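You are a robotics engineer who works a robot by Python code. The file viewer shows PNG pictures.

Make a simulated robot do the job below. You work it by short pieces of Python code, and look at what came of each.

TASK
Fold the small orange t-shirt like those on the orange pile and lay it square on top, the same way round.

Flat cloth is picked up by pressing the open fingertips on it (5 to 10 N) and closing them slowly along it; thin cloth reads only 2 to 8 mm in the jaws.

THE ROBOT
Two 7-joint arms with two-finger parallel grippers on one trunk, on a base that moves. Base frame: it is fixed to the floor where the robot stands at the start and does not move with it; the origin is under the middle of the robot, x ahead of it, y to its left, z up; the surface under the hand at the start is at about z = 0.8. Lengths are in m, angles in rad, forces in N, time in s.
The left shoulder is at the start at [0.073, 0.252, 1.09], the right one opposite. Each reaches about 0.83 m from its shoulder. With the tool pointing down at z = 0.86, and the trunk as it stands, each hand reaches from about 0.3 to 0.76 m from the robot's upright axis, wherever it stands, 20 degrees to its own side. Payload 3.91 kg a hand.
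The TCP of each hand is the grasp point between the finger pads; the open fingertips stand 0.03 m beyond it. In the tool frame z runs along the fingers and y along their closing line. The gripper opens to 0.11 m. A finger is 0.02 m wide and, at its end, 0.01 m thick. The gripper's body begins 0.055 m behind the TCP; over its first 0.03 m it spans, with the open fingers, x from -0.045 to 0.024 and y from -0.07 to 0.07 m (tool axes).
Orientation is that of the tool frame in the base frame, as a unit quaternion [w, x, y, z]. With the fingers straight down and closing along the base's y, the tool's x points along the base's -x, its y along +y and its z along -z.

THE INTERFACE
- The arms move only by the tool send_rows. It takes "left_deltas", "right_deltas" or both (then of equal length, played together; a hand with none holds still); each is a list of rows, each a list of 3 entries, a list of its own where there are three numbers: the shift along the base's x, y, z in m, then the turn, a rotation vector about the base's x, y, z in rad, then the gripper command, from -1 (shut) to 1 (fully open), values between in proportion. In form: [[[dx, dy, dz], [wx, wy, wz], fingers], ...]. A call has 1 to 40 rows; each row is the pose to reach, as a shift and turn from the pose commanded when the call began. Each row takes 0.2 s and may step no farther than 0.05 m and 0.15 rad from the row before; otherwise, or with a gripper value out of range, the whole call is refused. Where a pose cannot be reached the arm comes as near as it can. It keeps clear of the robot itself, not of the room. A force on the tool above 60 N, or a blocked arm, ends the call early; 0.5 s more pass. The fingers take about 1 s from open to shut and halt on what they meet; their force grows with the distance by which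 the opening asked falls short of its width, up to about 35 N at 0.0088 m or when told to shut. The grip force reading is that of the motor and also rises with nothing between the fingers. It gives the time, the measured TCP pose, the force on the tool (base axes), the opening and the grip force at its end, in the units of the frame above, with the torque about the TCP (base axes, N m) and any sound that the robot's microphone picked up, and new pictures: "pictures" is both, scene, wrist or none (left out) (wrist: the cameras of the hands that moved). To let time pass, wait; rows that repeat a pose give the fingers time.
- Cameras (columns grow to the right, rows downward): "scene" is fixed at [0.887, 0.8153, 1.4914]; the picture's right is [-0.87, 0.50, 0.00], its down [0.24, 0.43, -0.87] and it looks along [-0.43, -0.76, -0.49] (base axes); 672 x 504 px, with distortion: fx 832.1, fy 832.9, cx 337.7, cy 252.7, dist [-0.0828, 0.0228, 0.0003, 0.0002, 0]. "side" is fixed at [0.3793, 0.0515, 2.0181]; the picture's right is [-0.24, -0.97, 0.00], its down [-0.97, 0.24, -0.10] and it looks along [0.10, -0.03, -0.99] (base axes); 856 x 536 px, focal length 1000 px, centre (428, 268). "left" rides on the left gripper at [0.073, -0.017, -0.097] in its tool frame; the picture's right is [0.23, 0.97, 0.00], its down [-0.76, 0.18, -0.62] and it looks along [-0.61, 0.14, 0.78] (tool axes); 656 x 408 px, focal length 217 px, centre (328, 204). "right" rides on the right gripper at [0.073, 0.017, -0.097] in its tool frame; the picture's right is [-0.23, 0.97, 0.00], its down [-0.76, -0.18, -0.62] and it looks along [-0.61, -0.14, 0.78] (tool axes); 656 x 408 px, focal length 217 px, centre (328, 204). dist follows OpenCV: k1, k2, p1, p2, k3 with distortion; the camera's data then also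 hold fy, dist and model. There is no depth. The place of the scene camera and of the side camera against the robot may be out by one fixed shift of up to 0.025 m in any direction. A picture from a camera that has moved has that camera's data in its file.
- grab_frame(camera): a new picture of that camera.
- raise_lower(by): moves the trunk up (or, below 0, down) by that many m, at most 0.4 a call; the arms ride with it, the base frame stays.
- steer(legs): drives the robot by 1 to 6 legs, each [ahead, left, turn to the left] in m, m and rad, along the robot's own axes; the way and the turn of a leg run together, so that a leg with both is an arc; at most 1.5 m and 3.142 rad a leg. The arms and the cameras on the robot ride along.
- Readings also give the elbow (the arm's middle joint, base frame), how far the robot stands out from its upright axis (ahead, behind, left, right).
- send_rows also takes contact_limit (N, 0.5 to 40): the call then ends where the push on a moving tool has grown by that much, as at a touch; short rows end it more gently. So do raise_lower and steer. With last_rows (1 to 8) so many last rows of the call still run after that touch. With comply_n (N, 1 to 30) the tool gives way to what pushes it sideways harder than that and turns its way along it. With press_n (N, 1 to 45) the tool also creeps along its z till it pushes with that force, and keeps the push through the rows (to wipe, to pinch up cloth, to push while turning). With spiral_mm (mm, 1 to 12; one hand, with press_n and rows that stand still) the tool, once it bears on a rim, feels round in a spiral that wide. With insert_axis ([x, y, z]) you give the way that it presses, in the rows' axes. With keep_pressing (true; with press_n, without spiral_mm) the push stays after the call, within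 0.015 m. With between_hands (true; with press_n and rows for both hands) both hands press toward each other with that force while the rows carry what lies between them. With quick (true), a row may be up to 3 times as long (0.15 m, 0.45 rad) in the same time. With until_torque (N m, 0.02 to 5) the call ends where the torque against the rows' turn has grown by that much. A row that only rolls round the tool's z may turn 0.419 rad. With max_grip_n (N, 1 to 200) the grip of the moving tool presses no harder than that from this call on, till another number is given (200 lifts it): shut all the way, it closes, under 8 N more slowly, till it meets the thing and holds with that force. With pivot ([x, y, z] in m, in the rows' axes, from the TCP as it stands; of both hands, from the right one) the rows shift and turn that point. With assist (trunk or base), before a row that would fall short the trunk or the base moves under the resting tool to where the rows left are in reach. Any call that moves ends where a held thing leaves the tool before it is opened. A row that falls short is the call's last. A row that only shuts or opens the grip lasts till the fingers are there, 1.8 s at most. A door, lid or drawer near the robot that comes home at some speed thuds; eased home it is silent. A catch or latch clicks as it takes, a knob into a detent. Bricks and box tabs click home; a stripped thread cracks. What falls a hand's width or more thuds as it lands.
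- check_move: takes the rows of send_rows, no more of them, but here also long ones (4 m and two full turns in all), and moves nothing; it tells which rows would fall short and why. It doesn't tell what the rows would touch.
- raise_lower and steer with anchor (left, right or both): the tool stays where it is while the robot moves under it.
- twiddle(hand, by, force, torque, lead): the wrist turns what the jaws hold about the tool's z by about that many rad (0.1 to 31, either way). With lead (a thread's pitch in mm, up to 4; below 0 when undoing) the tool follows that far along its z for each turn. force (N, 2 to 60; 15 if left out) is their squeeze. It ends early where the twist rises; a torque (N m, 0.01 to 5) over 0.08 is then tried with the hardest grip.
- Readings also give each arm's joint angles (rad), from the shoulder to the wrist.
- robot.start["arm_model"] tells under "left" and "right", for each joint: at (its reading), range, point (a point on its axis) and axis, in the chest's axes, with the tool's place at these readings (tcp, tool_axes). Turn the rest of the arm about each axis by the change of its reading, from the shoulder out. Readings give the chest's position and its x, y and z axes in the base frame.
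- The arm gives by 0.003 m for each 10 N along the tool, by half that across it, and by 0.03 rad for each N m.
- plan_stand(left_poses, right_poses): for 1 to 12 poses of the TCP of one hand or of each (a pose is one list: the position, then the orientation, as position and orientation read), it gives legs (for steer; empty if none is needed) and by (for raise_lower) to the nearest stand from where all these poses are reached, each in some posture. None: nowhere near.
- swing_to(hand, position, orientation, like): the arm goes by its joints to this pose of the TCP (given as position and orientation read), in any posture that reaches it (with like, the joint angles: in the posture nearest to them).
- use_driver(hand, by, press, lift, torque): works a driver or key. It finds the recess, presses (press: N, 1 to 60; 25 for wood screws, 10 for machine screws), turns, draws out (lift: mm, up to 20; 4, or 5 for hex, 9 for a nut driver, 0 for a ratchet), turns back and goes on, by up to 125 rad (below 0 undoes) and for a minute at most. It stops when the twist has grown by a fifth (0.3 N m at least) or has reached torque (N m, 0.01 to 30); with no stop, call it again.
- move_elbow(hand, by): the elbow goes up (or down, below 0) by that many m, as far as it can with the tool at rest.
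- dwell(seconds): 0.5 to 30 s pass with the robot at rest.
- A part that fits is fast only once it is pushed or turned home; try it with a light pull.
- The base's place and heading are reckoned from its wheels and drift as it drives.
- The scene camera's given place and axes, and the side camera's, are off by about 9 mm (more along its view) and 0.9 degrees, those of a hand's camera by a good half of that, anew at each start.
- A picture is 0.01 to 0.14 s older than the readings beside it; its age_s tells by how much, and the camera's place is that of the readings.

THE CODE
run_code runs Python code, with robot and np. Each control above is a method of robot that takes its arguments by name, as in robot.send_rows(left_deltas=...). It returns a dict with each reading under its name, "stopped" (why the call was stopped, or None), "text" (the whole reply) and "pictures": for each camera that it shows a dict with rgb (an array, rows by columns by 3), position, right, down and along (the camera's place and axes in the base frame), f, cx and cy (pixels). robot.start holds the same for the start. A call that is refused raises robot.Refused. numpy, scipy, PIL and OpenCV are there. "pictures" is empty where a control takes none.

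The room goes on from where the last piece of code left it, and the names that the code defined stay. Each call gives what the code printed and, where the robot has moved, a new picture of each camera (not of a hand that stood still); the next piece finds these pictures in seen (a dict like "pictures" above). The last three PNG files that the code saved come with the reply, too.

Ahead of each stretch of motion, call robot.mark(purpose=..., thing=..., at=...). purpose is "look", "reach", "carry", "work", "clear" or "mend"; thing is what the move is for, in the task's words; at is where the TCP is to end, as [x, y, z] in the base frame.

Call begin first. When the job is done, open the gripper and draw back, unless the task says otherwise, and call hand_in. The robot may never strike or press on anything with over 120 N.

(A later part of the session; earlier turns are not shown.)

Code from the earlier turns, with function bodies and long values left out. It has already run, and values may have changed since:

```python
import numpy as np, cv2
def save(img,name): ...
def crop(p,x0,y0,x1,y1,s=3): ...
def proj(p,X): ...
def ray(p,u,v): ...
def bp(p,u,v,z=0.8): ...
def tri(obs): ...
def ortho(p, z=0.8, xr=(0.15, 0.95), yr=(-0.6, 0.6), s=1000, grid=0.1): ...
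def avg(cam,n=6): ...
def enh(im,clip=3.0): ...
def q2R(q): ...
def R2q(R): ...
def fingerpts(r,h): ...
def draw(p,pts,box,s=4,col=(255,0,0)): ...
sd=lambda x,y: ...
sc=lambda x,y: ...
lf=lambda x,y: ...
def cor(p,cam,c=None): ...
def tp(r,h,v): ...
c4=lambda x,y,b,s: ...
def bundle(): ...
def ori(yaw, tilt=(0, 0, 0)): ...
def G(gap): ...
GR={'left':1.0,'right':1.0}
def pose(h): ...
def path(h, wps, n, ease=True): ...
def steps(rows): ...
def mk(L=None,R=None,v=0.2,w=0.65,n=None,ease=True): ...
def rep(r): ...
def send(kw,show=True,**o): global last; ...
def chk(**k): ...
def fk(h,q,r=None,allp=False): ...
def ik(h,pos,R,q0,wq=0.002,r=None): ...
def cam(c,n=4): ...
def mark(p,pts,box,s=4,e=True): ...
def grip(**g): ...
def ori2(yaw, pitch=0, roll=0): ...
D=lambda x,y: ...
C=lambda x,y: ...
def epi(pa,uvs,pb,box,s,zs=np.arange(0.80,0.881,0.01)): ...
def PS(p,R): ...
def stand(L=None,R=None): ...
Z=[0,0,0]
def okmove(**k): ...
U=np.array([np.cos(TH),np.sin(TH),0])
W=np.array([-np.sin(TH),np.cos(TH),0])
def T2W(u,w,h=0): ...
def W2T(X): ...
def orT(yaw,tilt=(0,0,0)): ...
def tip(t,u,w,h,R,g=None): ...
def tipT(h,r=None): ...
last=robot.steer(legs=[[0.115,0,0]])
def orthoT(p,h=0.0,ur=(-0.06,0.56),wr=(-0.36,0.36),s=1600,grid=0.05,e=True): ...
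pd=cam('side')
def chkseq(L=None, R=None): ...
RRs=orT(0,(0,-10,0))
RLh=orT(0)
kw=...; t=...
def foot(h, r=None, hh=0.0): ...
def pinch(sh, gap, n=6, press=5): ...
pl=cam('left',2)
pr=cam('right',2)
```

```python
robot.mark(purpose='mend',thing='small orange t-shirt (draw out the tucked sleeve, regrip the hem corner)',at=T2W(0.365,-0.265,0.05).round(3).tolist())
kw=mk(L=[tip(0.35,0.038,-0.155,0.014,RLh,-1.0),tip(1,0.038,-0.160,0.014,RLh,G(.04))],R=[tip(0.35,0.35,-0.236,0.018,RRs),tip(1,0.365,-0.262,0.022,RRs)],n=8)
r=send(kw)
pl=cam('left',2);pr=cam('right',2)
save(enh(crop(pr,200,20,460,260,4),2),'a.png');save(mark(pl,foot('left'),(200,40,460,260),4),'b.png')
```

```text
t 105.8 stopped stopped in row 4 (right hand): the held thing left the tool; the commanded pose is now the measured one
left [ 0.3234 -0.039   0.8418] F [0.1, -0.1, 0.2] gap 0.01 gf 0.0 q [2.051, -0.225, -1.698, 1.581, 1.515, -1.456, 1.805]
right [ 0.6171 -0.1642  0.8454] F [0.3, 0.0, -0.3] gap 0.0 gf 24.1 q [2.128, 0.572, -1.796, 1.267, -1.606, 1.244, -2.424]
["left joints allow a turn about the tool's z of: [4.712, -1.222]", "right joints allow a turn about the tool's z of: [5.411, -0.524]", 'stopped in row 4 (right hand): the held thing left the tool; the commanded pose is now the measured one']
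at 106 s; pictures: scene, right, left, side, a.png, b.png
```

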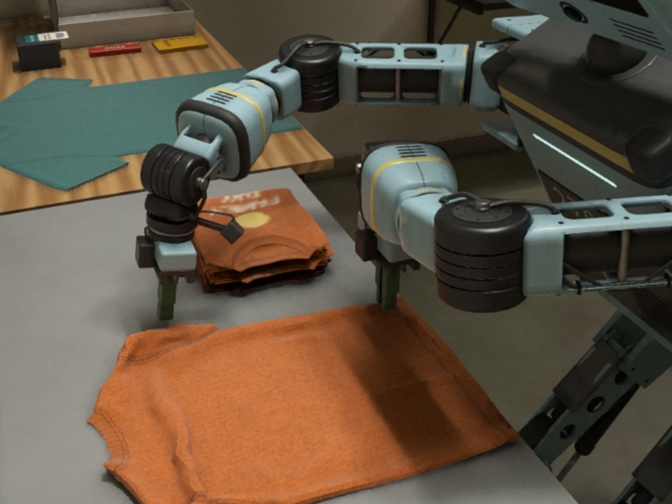

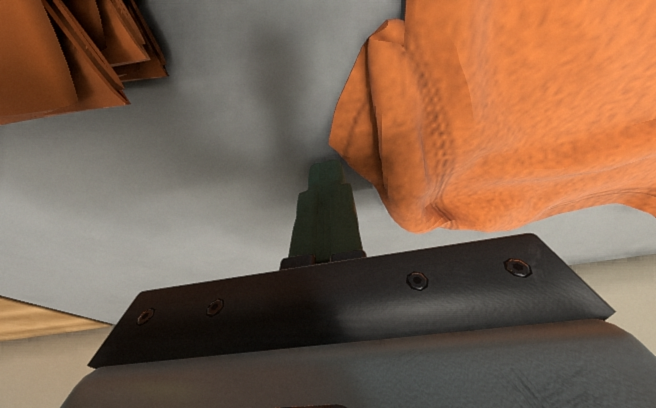

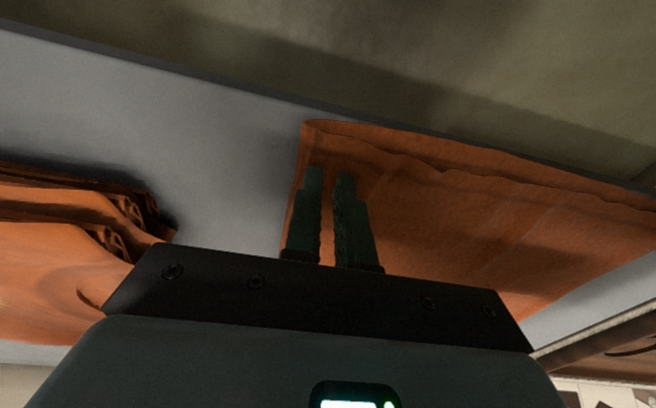

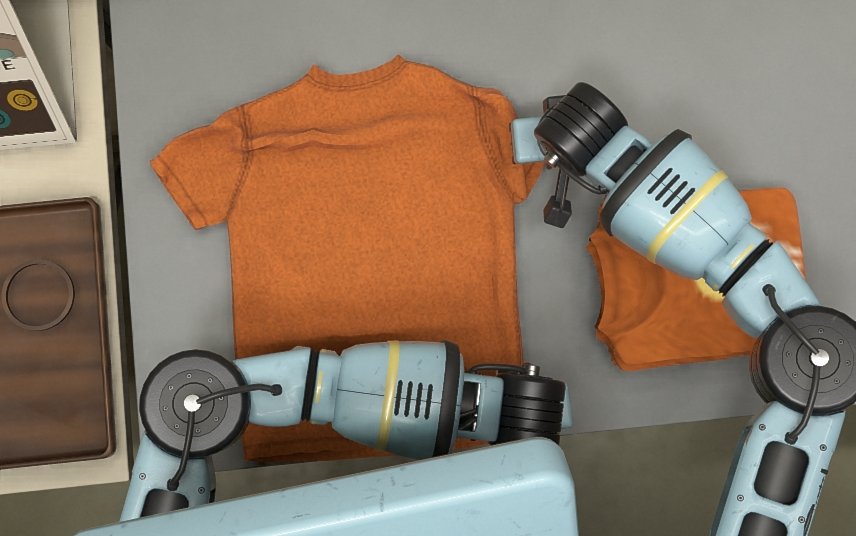

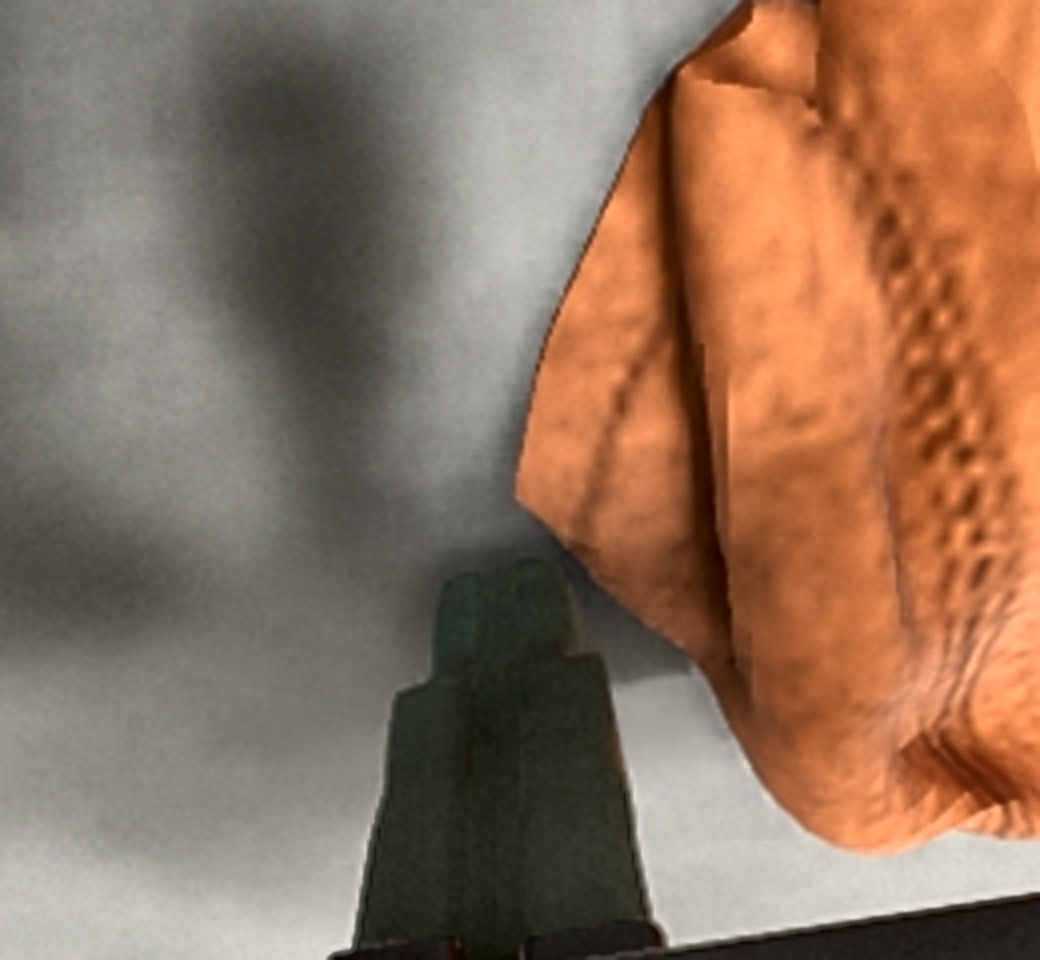

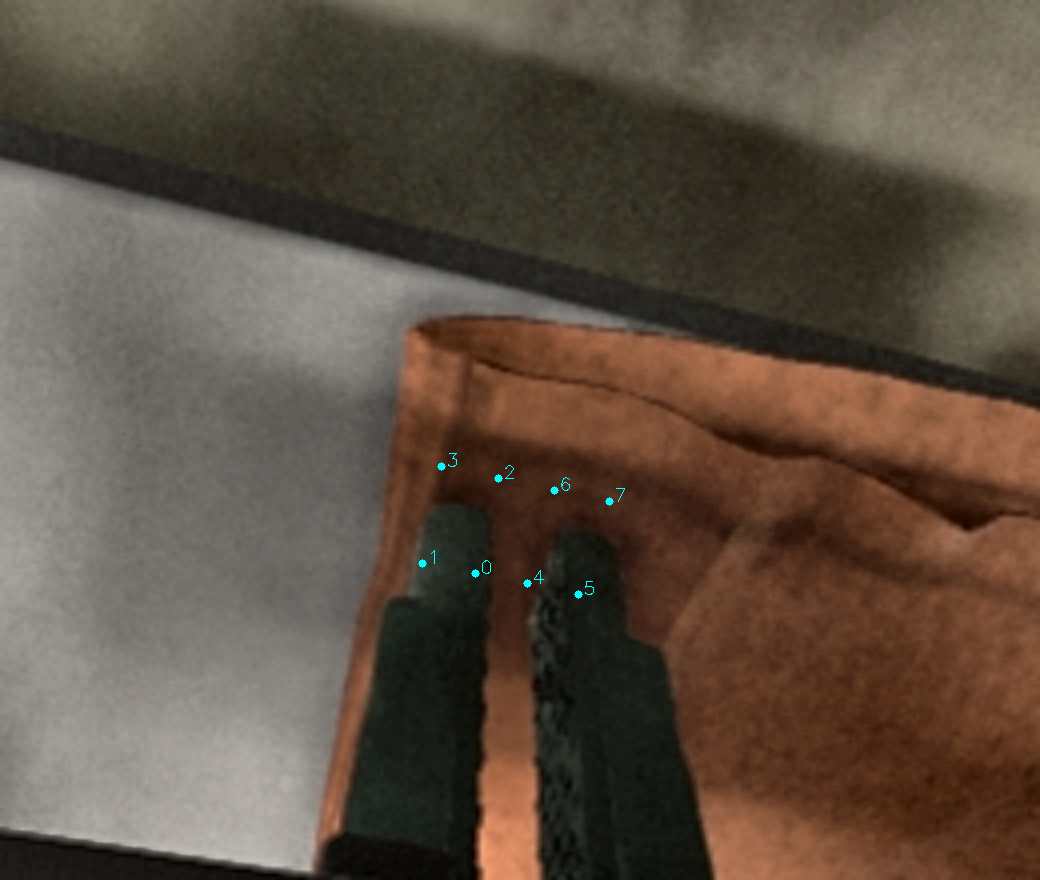

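```python
cp=lambda x,y,b,s:(b[0]+x/s-.5,b[1]+y/s-.5)
def ptT(p,x,y,b,s,h=0.003): return W2T(bp(p,*cp(x,y,b,s),0.8+h)).round(4)
for x,y in[(515,495),(555,320),(690,660),(700,420),(720,600)]: print('R',ptT(pr,x,y,(200,20),4,0.005))
for x,y in[(408,328),(390,480),(380,570),(345,690),(318,860)]: print('L',ptT(pl,x,y,(200,40),4))
print(tipT('left'),tipT('right'))
```

```text
R [ 0.3355 -0.2354  0.005 ]
R [ 0.3112 -0.2243  0.005 ]
R [ 0.3779 -0.2118  0.005 ]
R [ 0.3302 -0.2066  0.005 ]
R [ 0.3648 -0.2055  0.005 ]
L [ 0.0058 -0.179   0.003 ]
L [ 0.0315 -0.1783  0.003 ]
L [ 0.0497 -0.1776  0.003 ]
L [ 0.0799 -0.1808  0.003 ]
L [ 0.1353 -0.1816  0.003 ]
[ 0.0386 -0.1552  0.0118] [ 0.3515 -0.2402  0.0159]
at 106 s; pictures: none, as the robot has not moved
```

```python
GR['left']=G(.01);GR['right']=-1.0
kw=mk(L=[tip(1,0.04,-0.165,0.012,RLh,G(.042))],R=[tip(0.6,0.337,-0.222,0.015,RRs),tip(1,0.335,-0.220,0.005,RRs)],n=5)
r=send(kw,show=False)
d=0.030*U-0.046*W
rows=[[Z,Z,-1.0]]*2+[[(d*i/6).tolist(),Z,-1.0] for i in range(1,7)]
r=send({'right_deltas':rows},press_n=4)
print(tipT('right'))
pr=cam('right',2);save(enh(crop(pr,200,20,500,260,4),2),'a.png')
```

```text
t 109.2 stopped None
left [ 0.3233 -0.0488  0.8422] F [0.1, 0.2, 0.1] gap 0.042 gf 0.0 q [2.047, -0.255, -1.695, 1.536, 1.517, -1.459, 1.789]
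right [ 0.6275 -0.191   0.8325] F [-0.2, 0.8, 2.4] gap 0.0 gf 24.8 q [2.091, 0.572, -1.78, 1.166, -1.597, 1.227, -2.525]
["right joints allow a turn about the tool's z of: [5.411, -0.349]"]
[ 0.3652 -0.2654  0.0029]
at 109 s; pictures: scene, right, left, side, a.png
```

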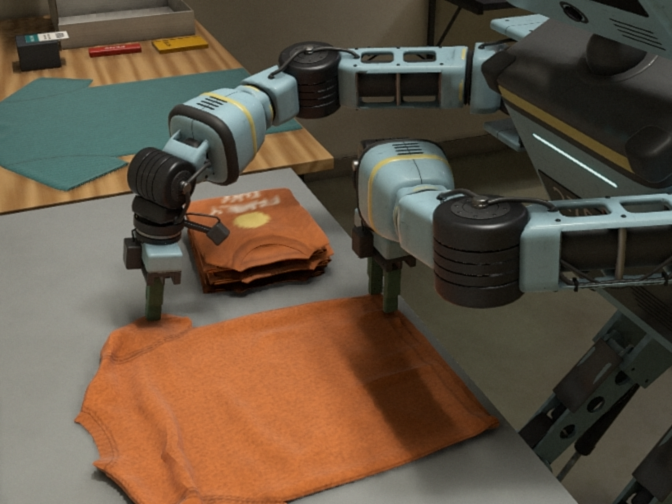

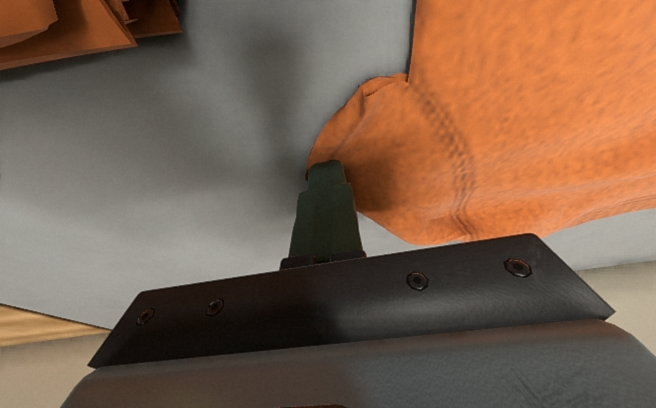

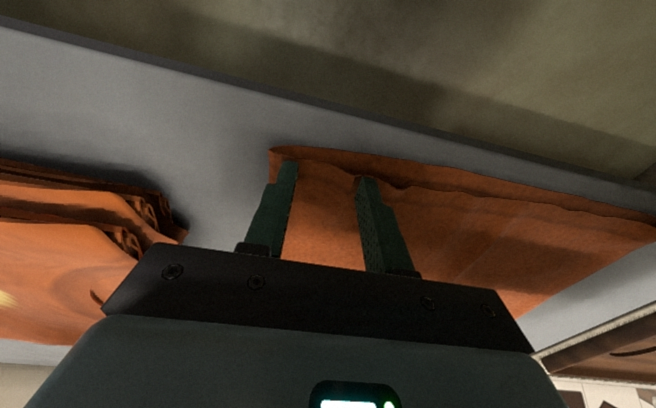

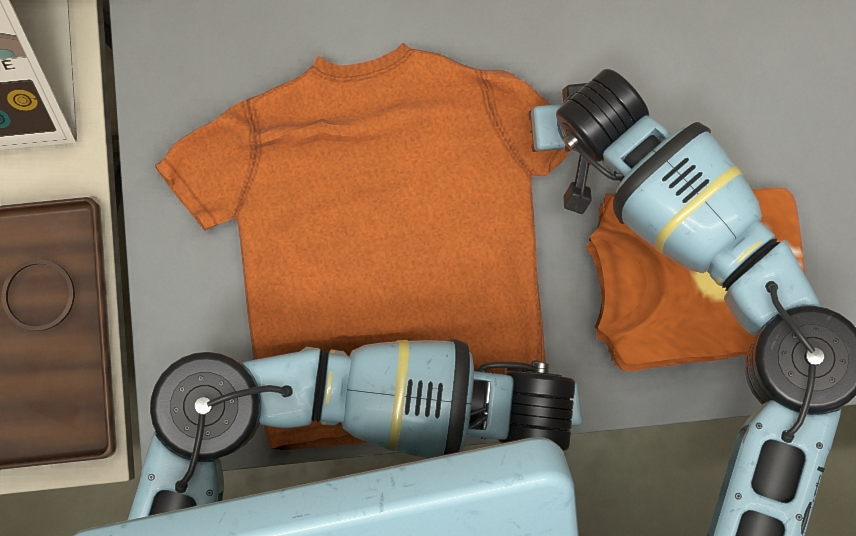

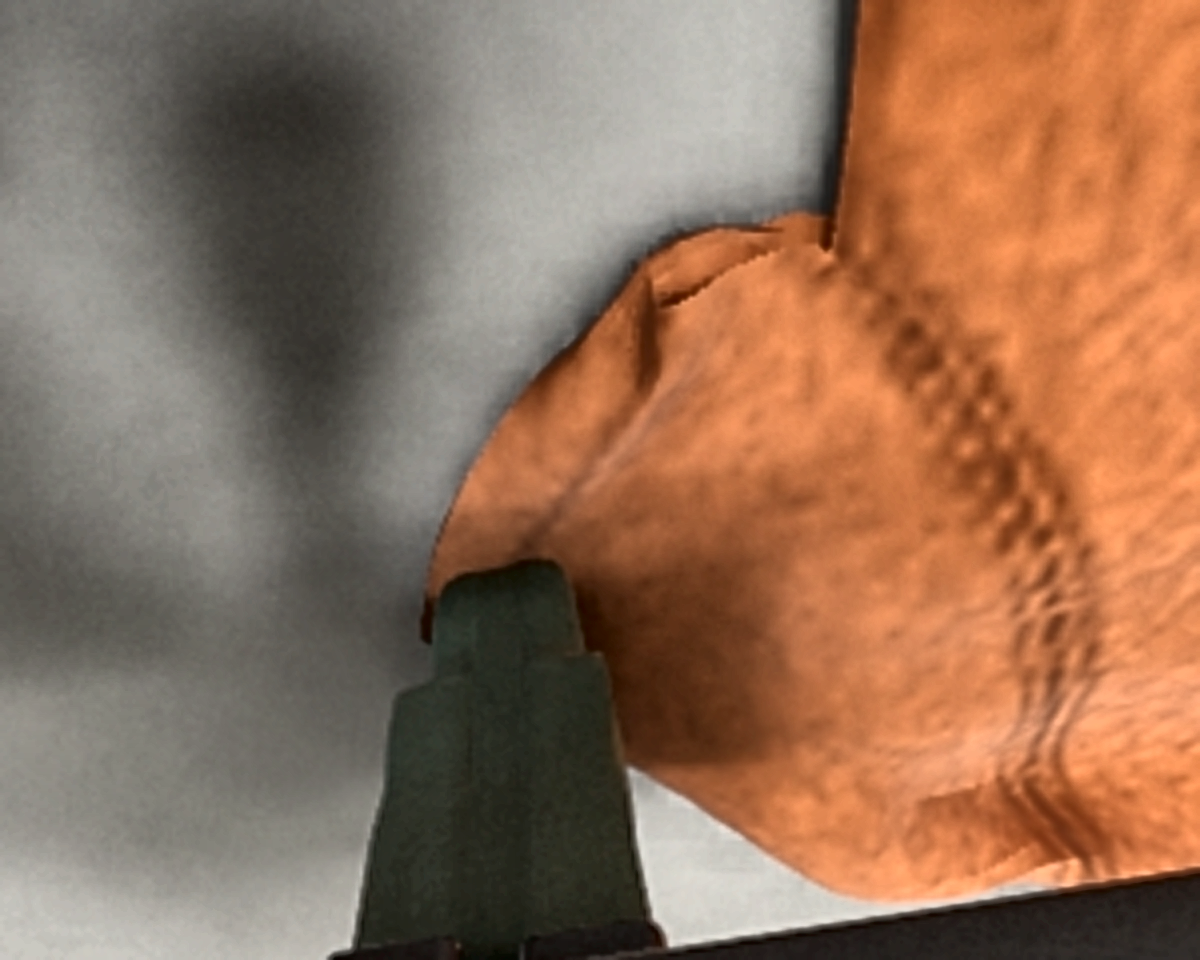

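```python
pd=cam('side');pl=cam('left',2)
save(orthoT(pd),'a.png')
save(mark(pl,foot('left'),(200,80,460,280),4),'b.png')
for x,y in[(425,640),(440,540),(520,400),(650,255),(830,250),(630,765),(860,900)]: print('R',ptT(pr,x,y,(200,20),4,0.005))
for u,v in[(270,148),(269,180),(235,245)]: print('L',W2T(bp(pl,u,v,.803)).round(4))
```

```text
R [ 0.3633 -0.279   0.005 ]
R [ 0.3457 -0.2713  0.005 ]
R [ 0.3282 -0.2555  0.005 ]
R [ 0.3153 -0.2376  0.005 ]
R [ 0.3196 -0.2178  0.005 ]
R [ 0.403  -0.2513  0.005 ]
R [ 0.4666 -0.2054  0.005 ]
L [ 0.0285 -0.2061  0.003 ]
L [ 0.0534 -0.2053  0.003 ]
L [ 0.132 -0.232  0.003]
at 109 s; pictures: a.png, b.png
```

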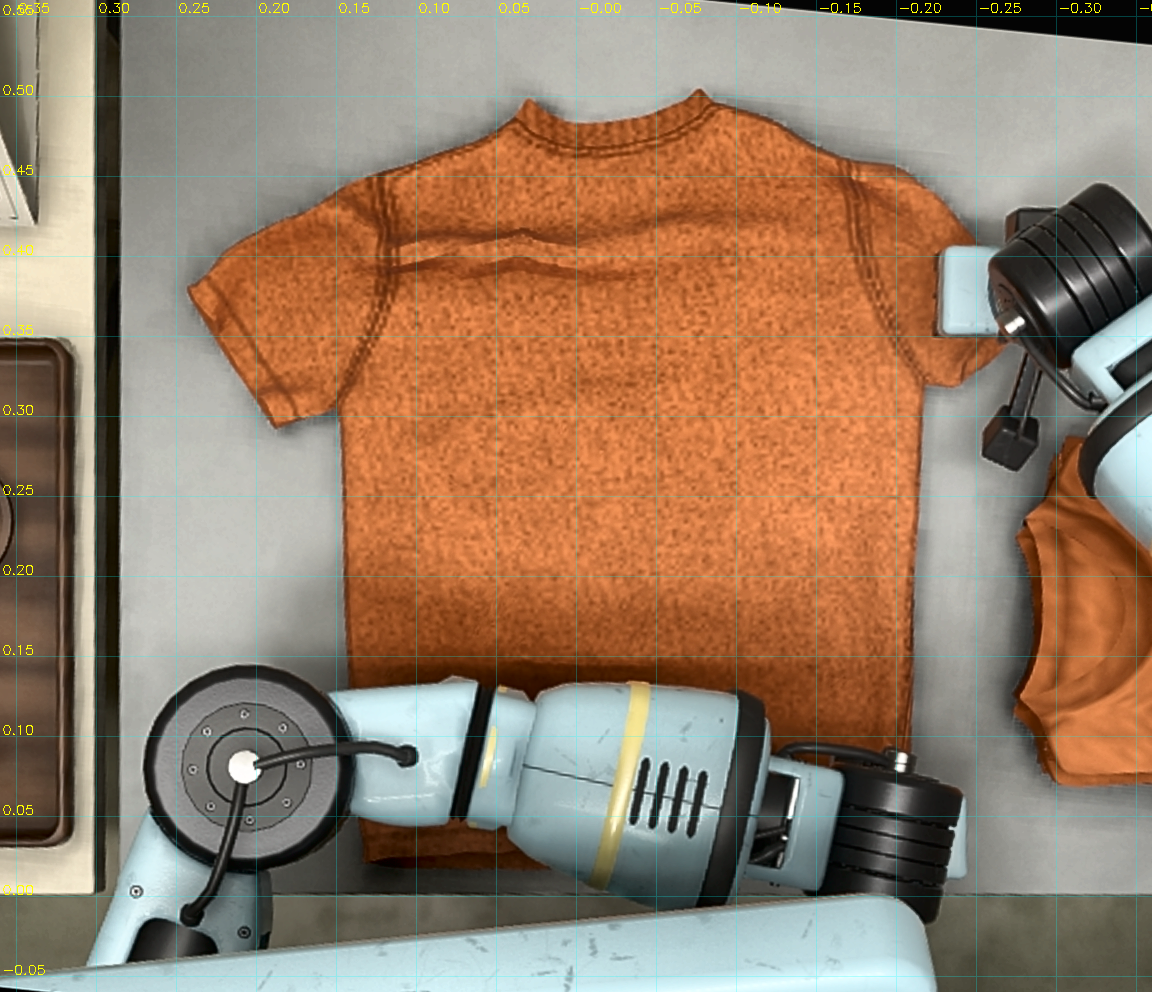

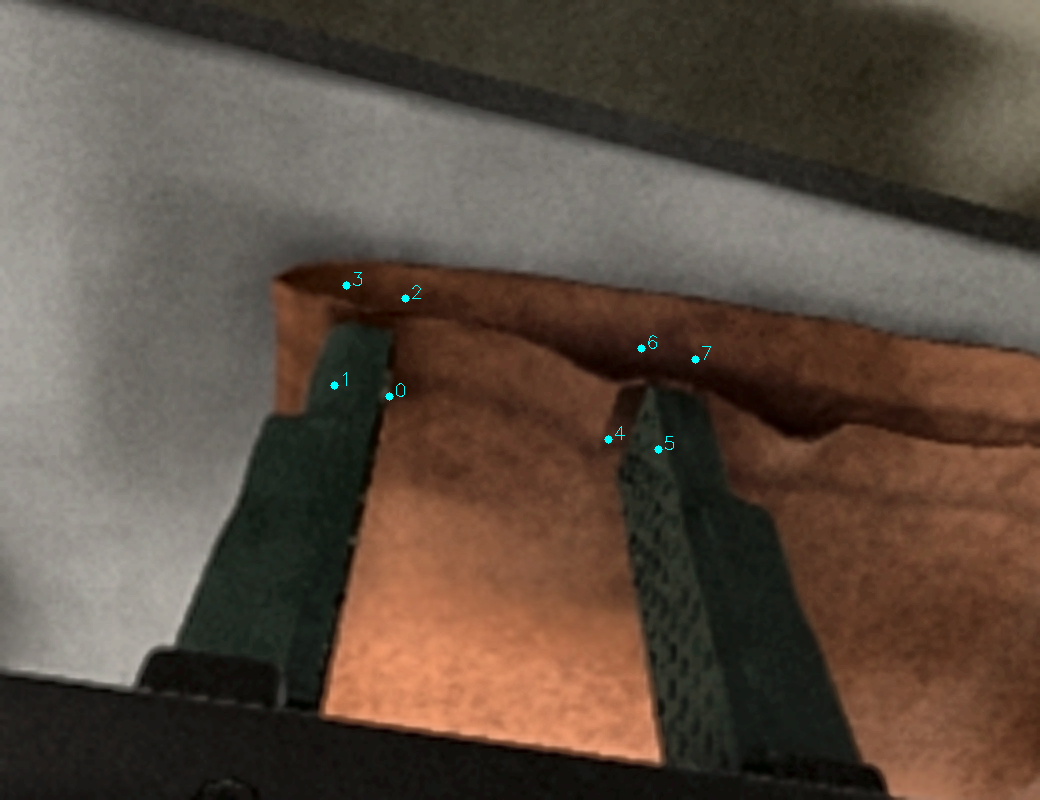

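```python
robot.mark(purpose='reach',thing='small orange t-shirt (right sleeve end and right hem corner)',at=T2W(0.366,-0.252,0.032).round(3).tolist())
kw=mk(L=[tip(0.7,0.06,-0.181,0.013,RLh,G(.034)),tip(1,0.06,-0.182,0.004,RLh,G(.034))],R=[tip(0.25,0.365,-0.265,0.013,RRs,-1.0),tip(0.75,0.366,-0.252,0.013,RRs,G(.034)),tip(1,0.366,-0.252,0.006,RRs,G(.034))],n=8)
r=send(kw,show=False)
r=send({h+'_deltas':[[Z,Z,GR[h]]]*3 for h in('left','right')},press_n=6)
print(tipT('left'),tipT('right'))
pl=cam('left',2);pr=cam('right',2)
save(np.hstack([enh(crop(pl,230,90,430,260,4),2),enh(crop(pr,230,90,430,260,4),2)]),'a.png')
```

```text
t 112.1 stopped None
left [ 0.3418 -0.0681  0.831 ] F [0.2, 0.4, 6.8] gap 0.0343 gf 0.0 q [1.929, -0.293, -1.618, 1.393, 1.41, -1.541, 1.689]
right [ 0.6307 -0.1781  0.8338] F [0.4, -0.1, 5.1] gap 0.0338 gf 0.2 q [2.087, 0.552, -1.772, 1.161, -1.599, 1.227, -2.506]
["left joints allow a turn about the tool's z of: [1.222, -1.396]", "right joints allow a turn about the tool's z of: [5.411, -0.349]"]
[ 0.0604 -0.1818  0.001 ] [ 0.3668 -0.2519  0.0043]
at 112 s; pictures: scene, right, left, side, a.png
```

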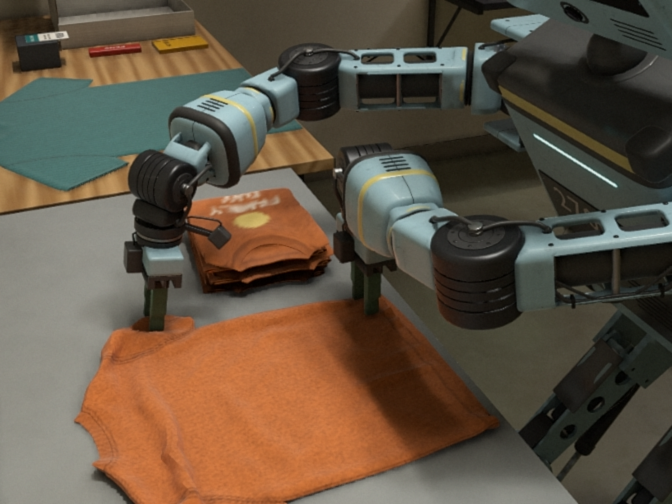

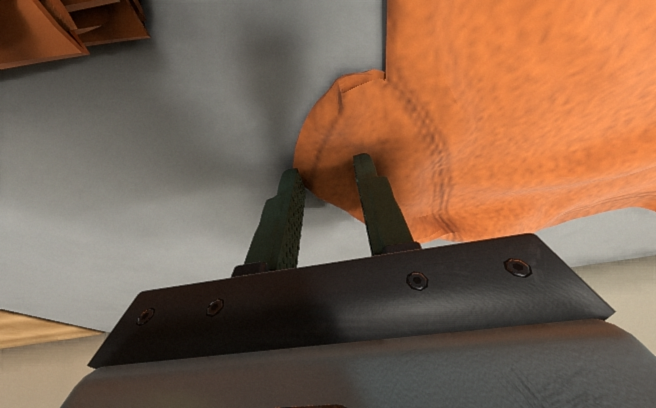

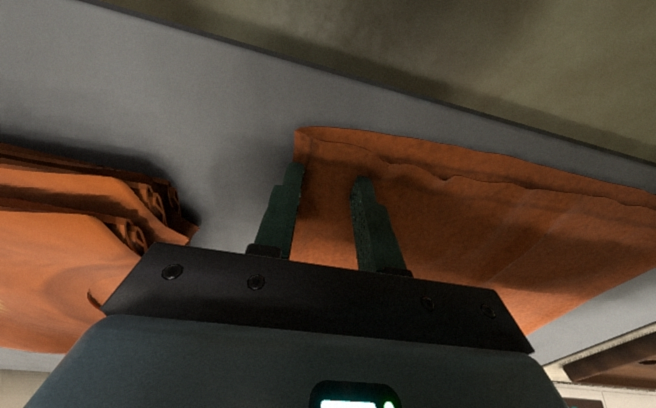

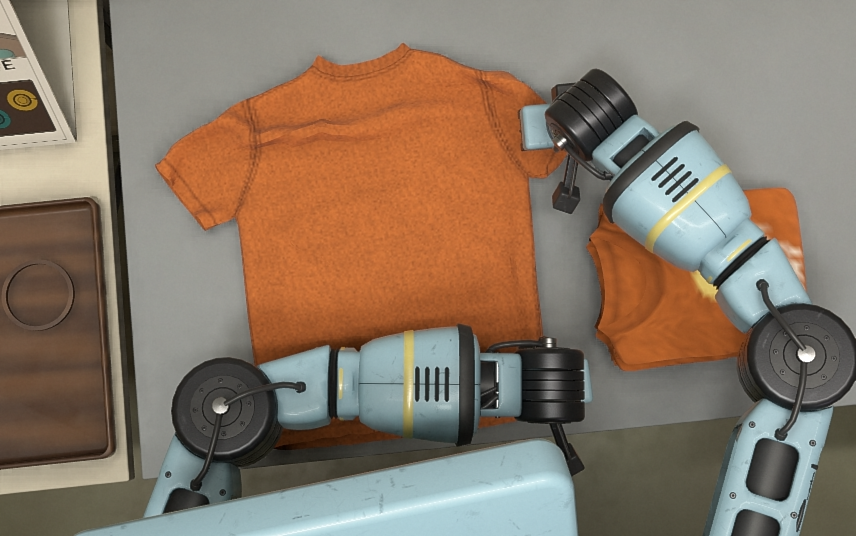

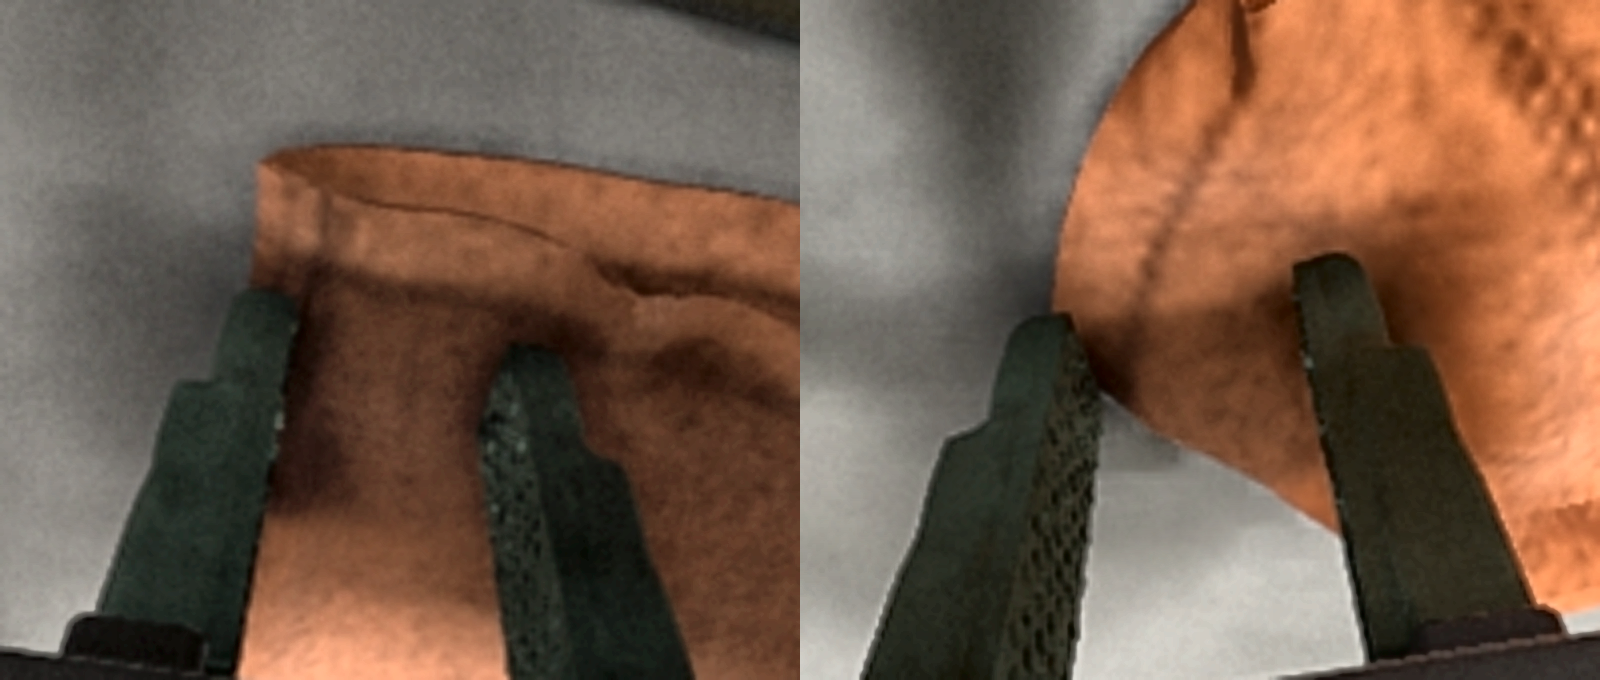

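```python
def pinch(sh,gap,n=11,press=6):
    kw={}
    for h,s in sh.items():
        s=np.array(s,float);g=gap[h] if isinstance(gap,dict) else gap
        rows=[[(s*i/n).tolist(),Z,G(g*(1-i/n)) if i<n else -1.0] for i in range(1,n+1)]
        kw[h+'_deltas']=rows
    return send(kw,press_n=press)
r=pinch({'left':0.007*W,'right':0.003*W},0.034)
print(tipT('left'),tipT('right'))
pl=cam('left',2);pr=cam('right',2)
save(np.hstack([enh(crop(pl,230,90,430,260,4),2),enh(crop(pr,230,90,430,260,4),2)]),'a.png')
```

```text
t 130.0 stopped None
left [ 0.3416 -0.0618  0.8313] F [0.6, -1.1, 5.9] gap 0.0047 gf 5.7 q [1.925, -0.271, -1.614, 1.428, 1.401, -1.543, 1.703]
right [ 0.6317 -0.175   0.8337] F [-0.5, -0.3, 6.2] gap 0.0037 gf 5.0 q [2.087, 0.546, -1.77, 1.164, -1.606, 1.225, -2.499]
["left joints allow a turn about the tool's z of: [4.712, -1.396]", "right joints allow a turn about the tool's z of: [5.411, -0.349]"]
[ 0.0595 -0.1757  0.0013] [ 0.3676 -0.2487  0.0042]
at 130 s; pictures: scene, right, left, side, a.png
```

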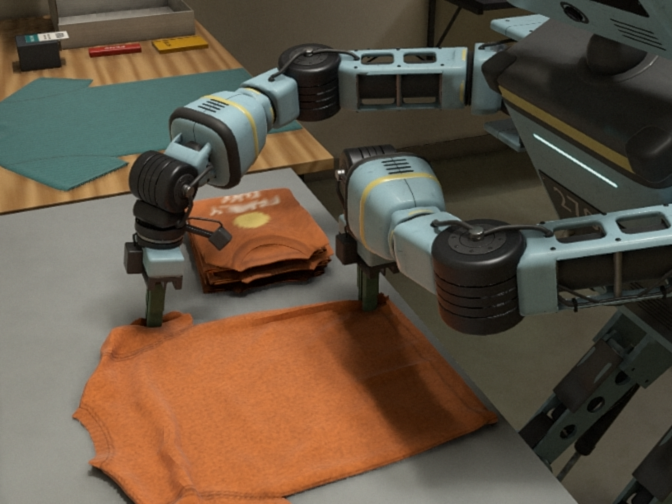

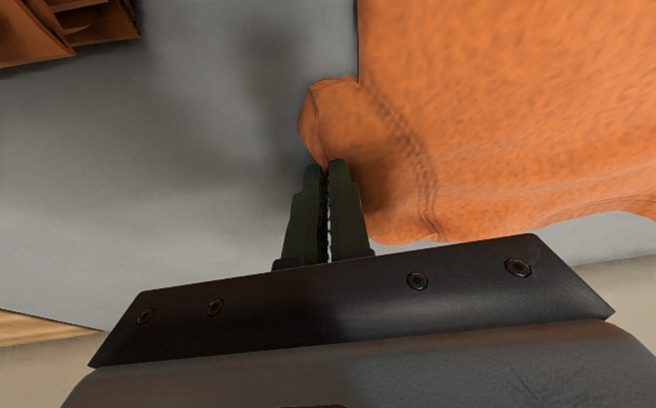

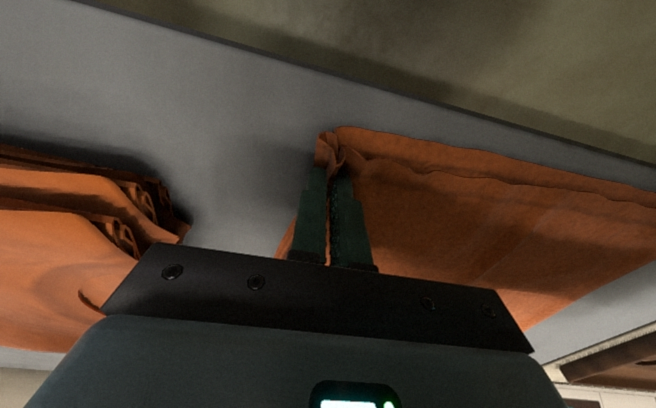

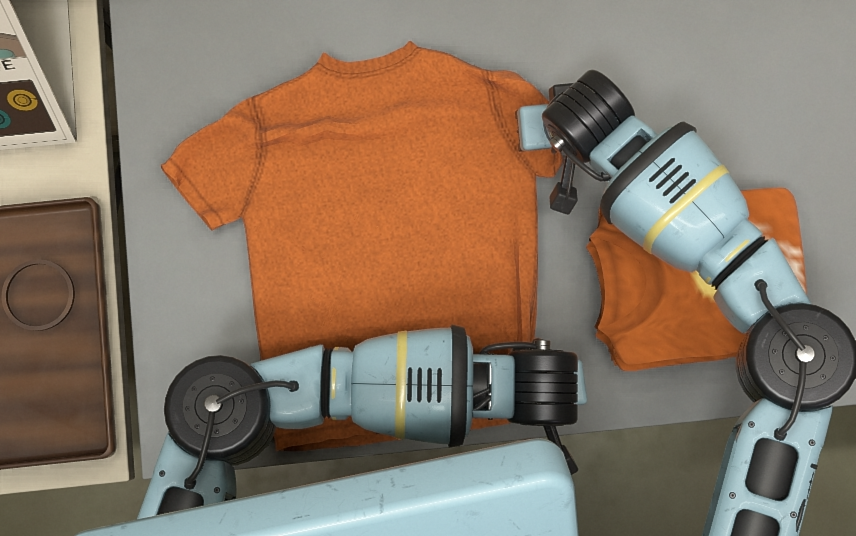

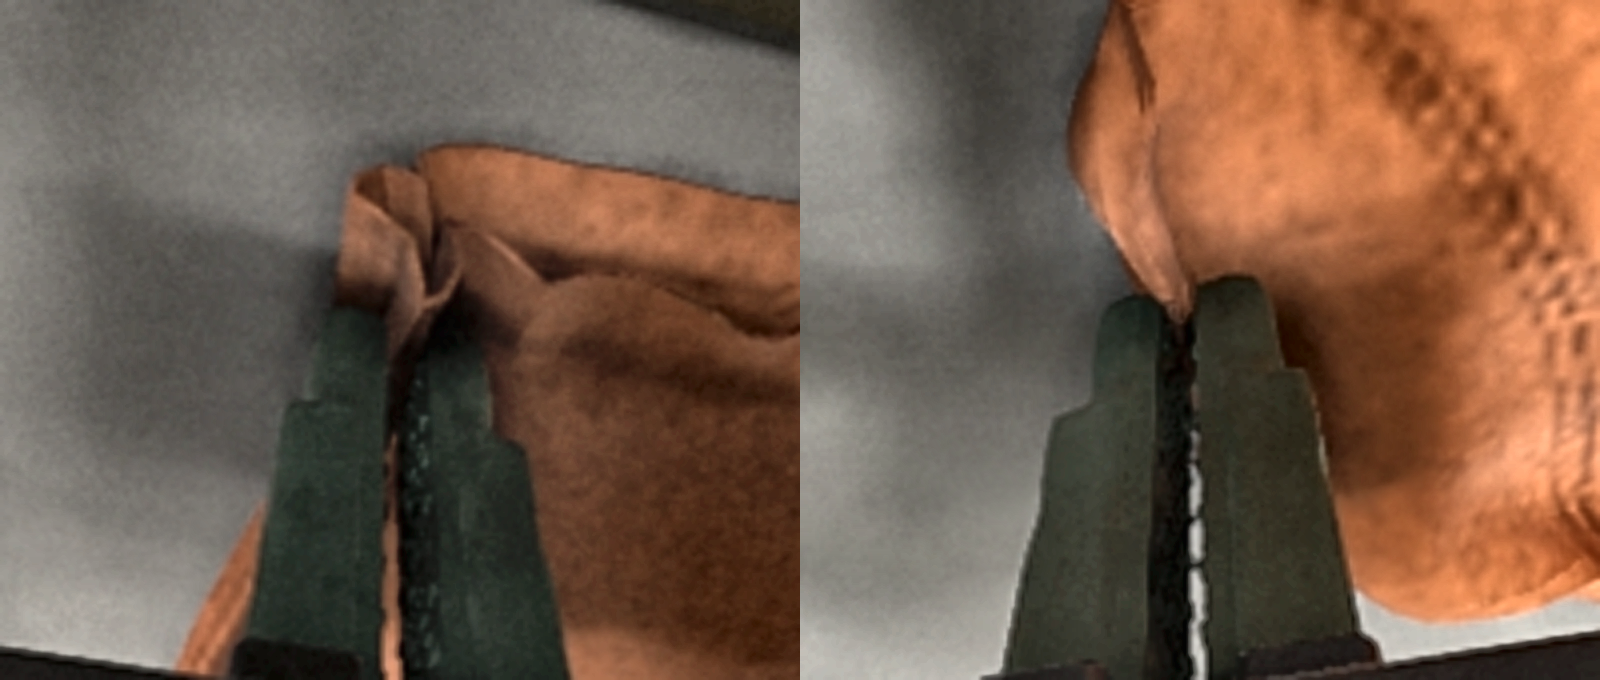

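```python
t,kw=okmove(L=[tip(0.25,0.06,-0.166,0.026,orT(0,(-3,0,0))),tip(0.5,0.06,-0.139,0.041,orT(0,(-12,0,0))),tip(0.75,0.06,-0.112,0.030,orT(0,(-22,0,0))),tip(1,0.06,-0.098,0.013,orT(0,(-28,0,0)))],
 R=[tip(0.25,0.37,-0.215,0.066,orT(0,(0,-14,0))),tip(0.5,0.374,-0.135,0.108,orT(0,(-4,-19,0))),tip(0.75,0.378,-0.055,0.072,orT(0,(-10,-23,0))),tip(1,0.38,-0.008,0.018,orT(0,(-15,-26,0)))],n=20)
print(t)
if 'every row' in t:
    robot.mark(purpose='work',thing='small orange t-shirt (fold the right side in)',at=T2W(0.37,-0.008,0.045).round(3).tolist())
    r=send(kw)
pd=cam('side');ps=cam('scene');save(orthoT(pd),'a.png');save(enh(crop(ps,60,260,520,504,3),2),'b.png')
```

```text
every row is in reach
t 134.5 stopped None
left [0.3555 0.0288 0.8359] F [0.9, 0.3, 0.6] gap 0.0045 gf 4.7 q [1.765, 0.269, -1.51, 2.0, 1.199, -1.199, 1.705]
right [0.6688 0.07   0.841 ] F [-0.7, -0.4, 0.2] gap 0.0037 gf 4.9 q [2.094, -0.119, -1.892, 0.873, -1.906, 1.316, -2.032]
["left joints allow a turn about the tool's z of: [4.887, -1.92]", "right joints allow a turn about the tool's z of: [5.236, -0.873]"]
at 135 s; pictures: scene, right, left, side, a.png, b.png
```

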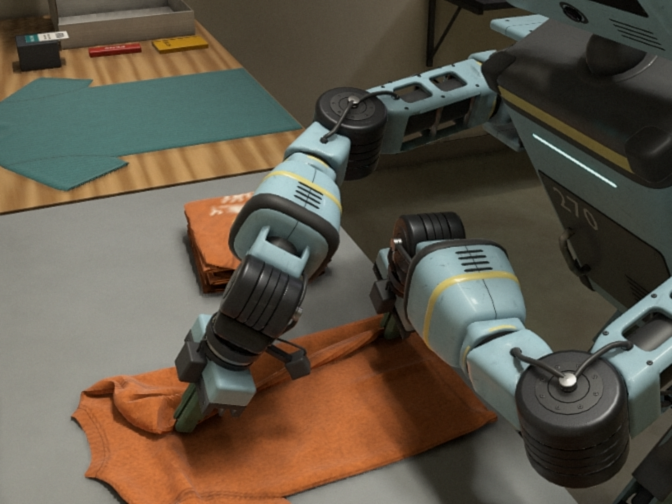

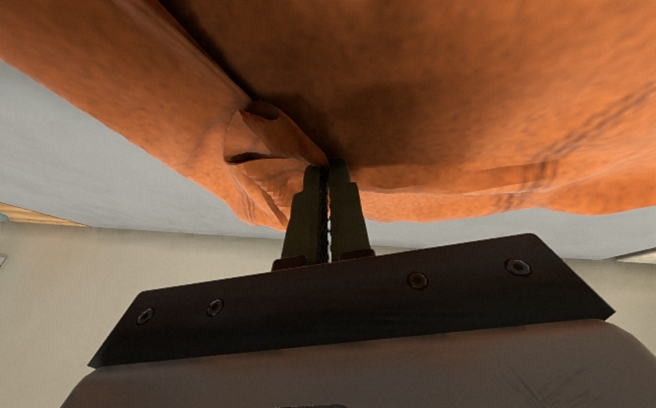

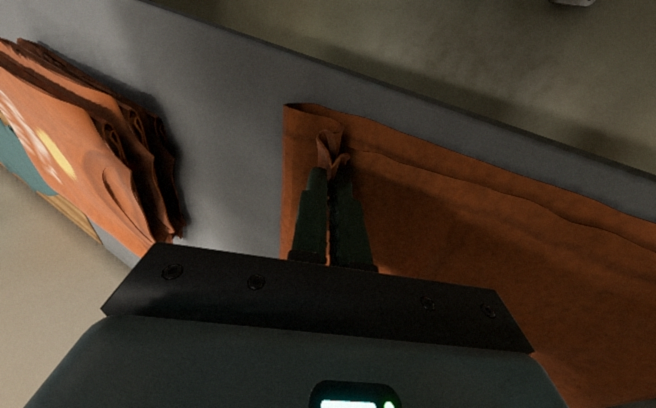

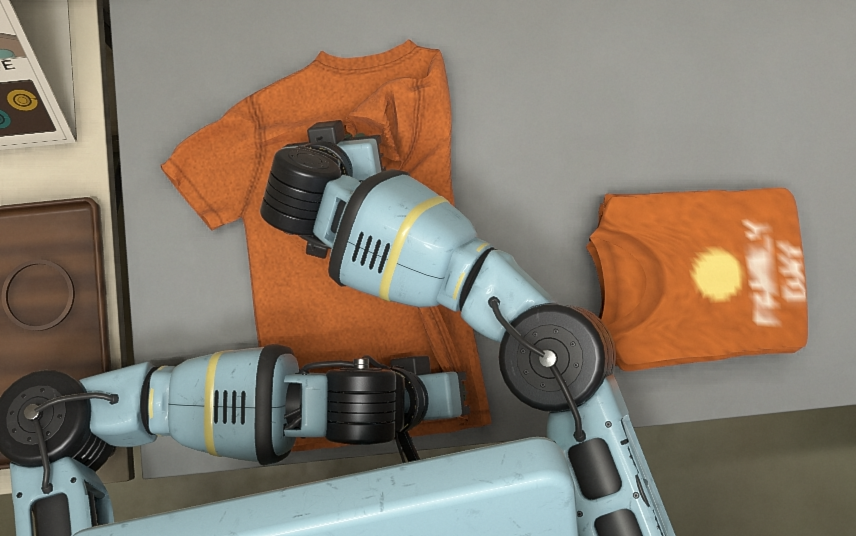

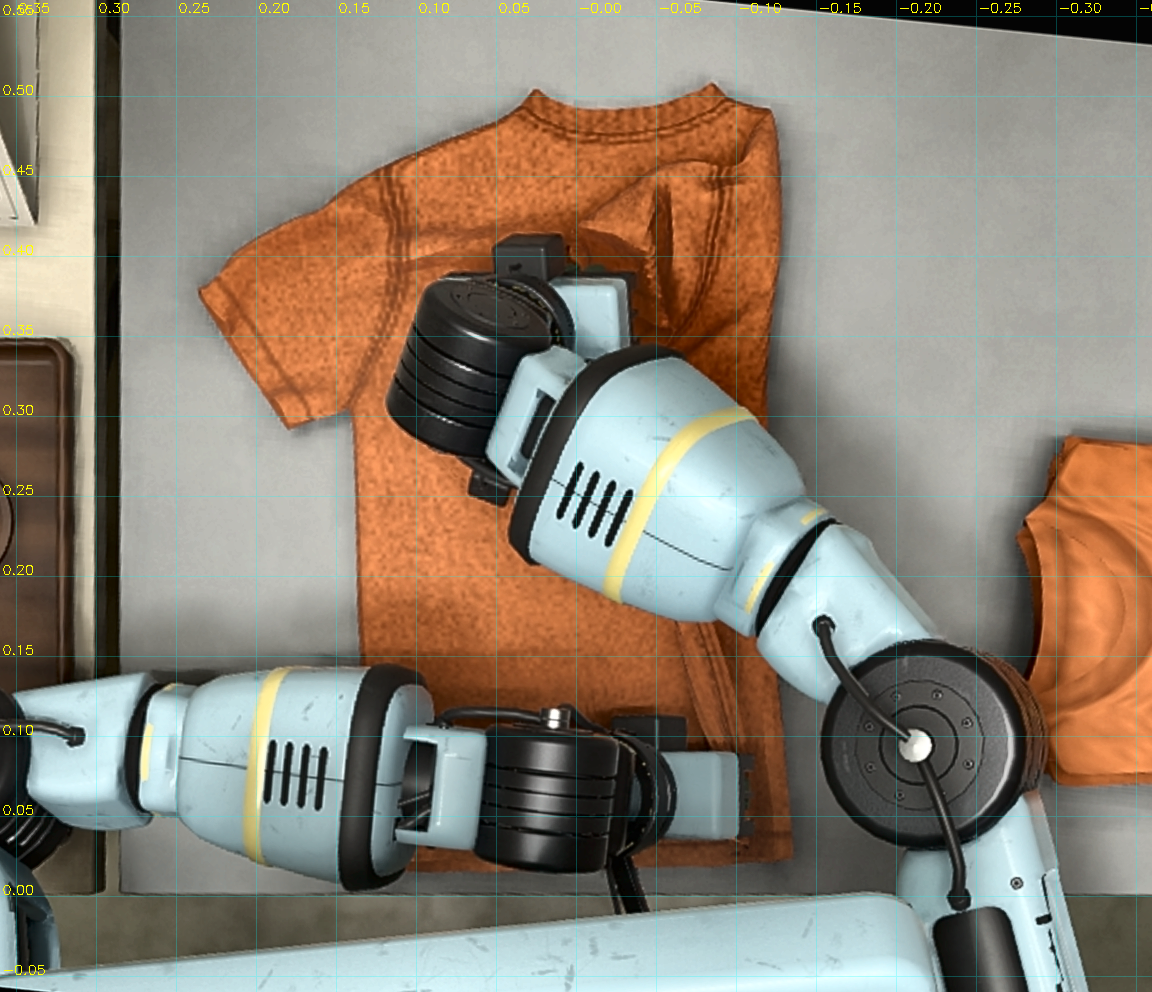

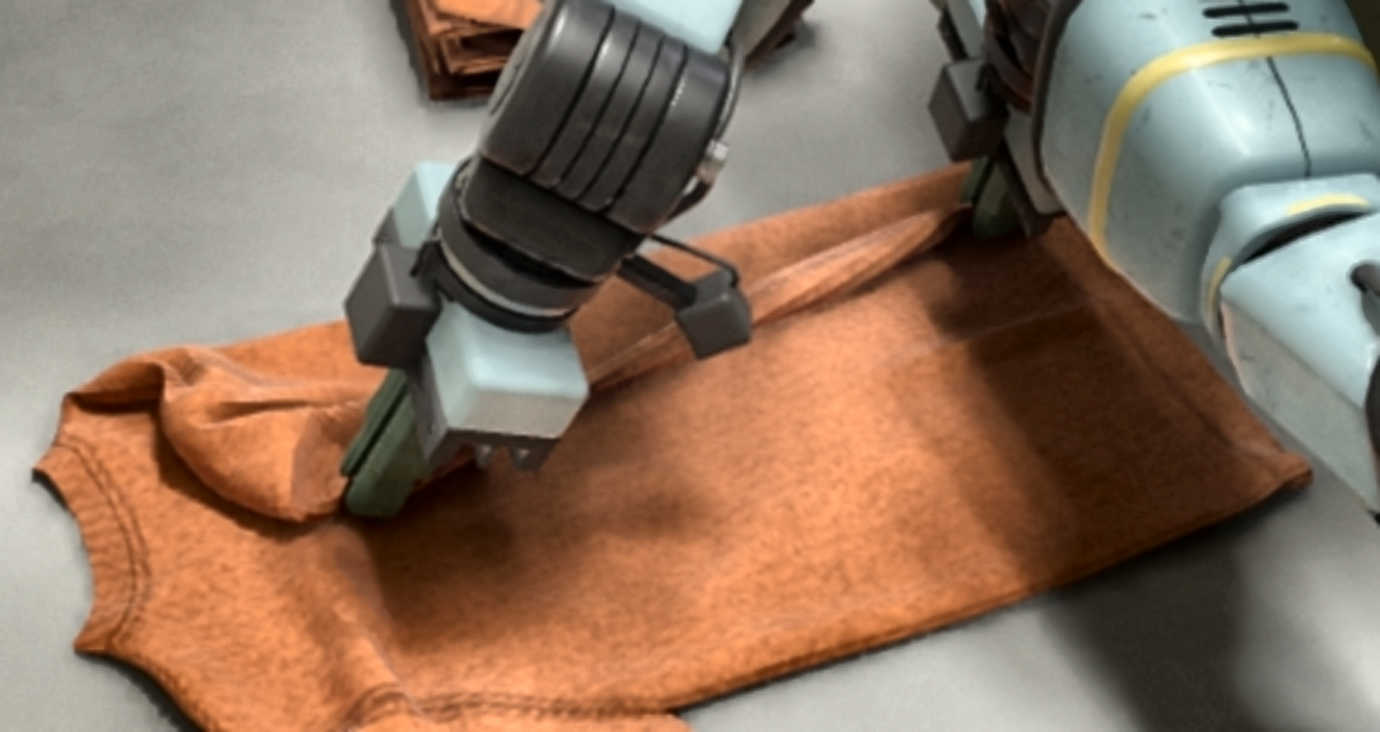

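```python
robot.mark(purpose='clear',thing='small orange t-shirt (right side)',at=T2W(0.36,0.03,0.10).round(3).tolist())
kw=mk(L=[tip(0.5,0.06,-0.092,0.016,orT(0,(-26,0,0)),G(.024)),tip(0.8,0.06,-0.068,0.022,orT(0,(-20,0,0)),G(.03)),tip(1,0.06,-0.05,0.05,orT(0,(-12,0,0)),G(.034))],
      R=[tip(0.5,0.38,0.0,0.02,orT(0,(-13,-26,0)),G(.024)),tip(0.8,0.378,0.022,0.026,orT(0,(-8,-26,0)),G(.03)),tip(1,0.37,0.032,0.06,orT(0,(-3,-25,0)),G(.034))],n=10,ease=False)
print(robot.check_move(**kw)['text'])
r=send(kw)
pd=cam('side');ps=cam('scene');save(orthoT(pd),'a.png');save(enh(crop(ps,60,260,520,504,3),2),'b.png')
```

```text
every row is in reach
t 137.3 stopped None
left [0.359  0.0695 0.8795] F [0.0, 0.1, 0.1] gap 0.0348 gf 0.0 q [1.941, 0.243, -1.497, 2.025, 1.4, -1.464, 1.773]
right [0.6652 0.1056 0.8872] F [0.0, -0.2, 0.1] gap 0.0348 gf 0.1 q [2.15, -0.068, -1.775, 0.969, -1.833, 1.271, -2.021]
["left joints allow a turn about the tool's z of: [4.712, -1.222]", "right joints allow a turn about the tool's z of: [5.411, -0.873]"]
at 137 s; pictures: scene, right, left, side, a.png, b.png
```

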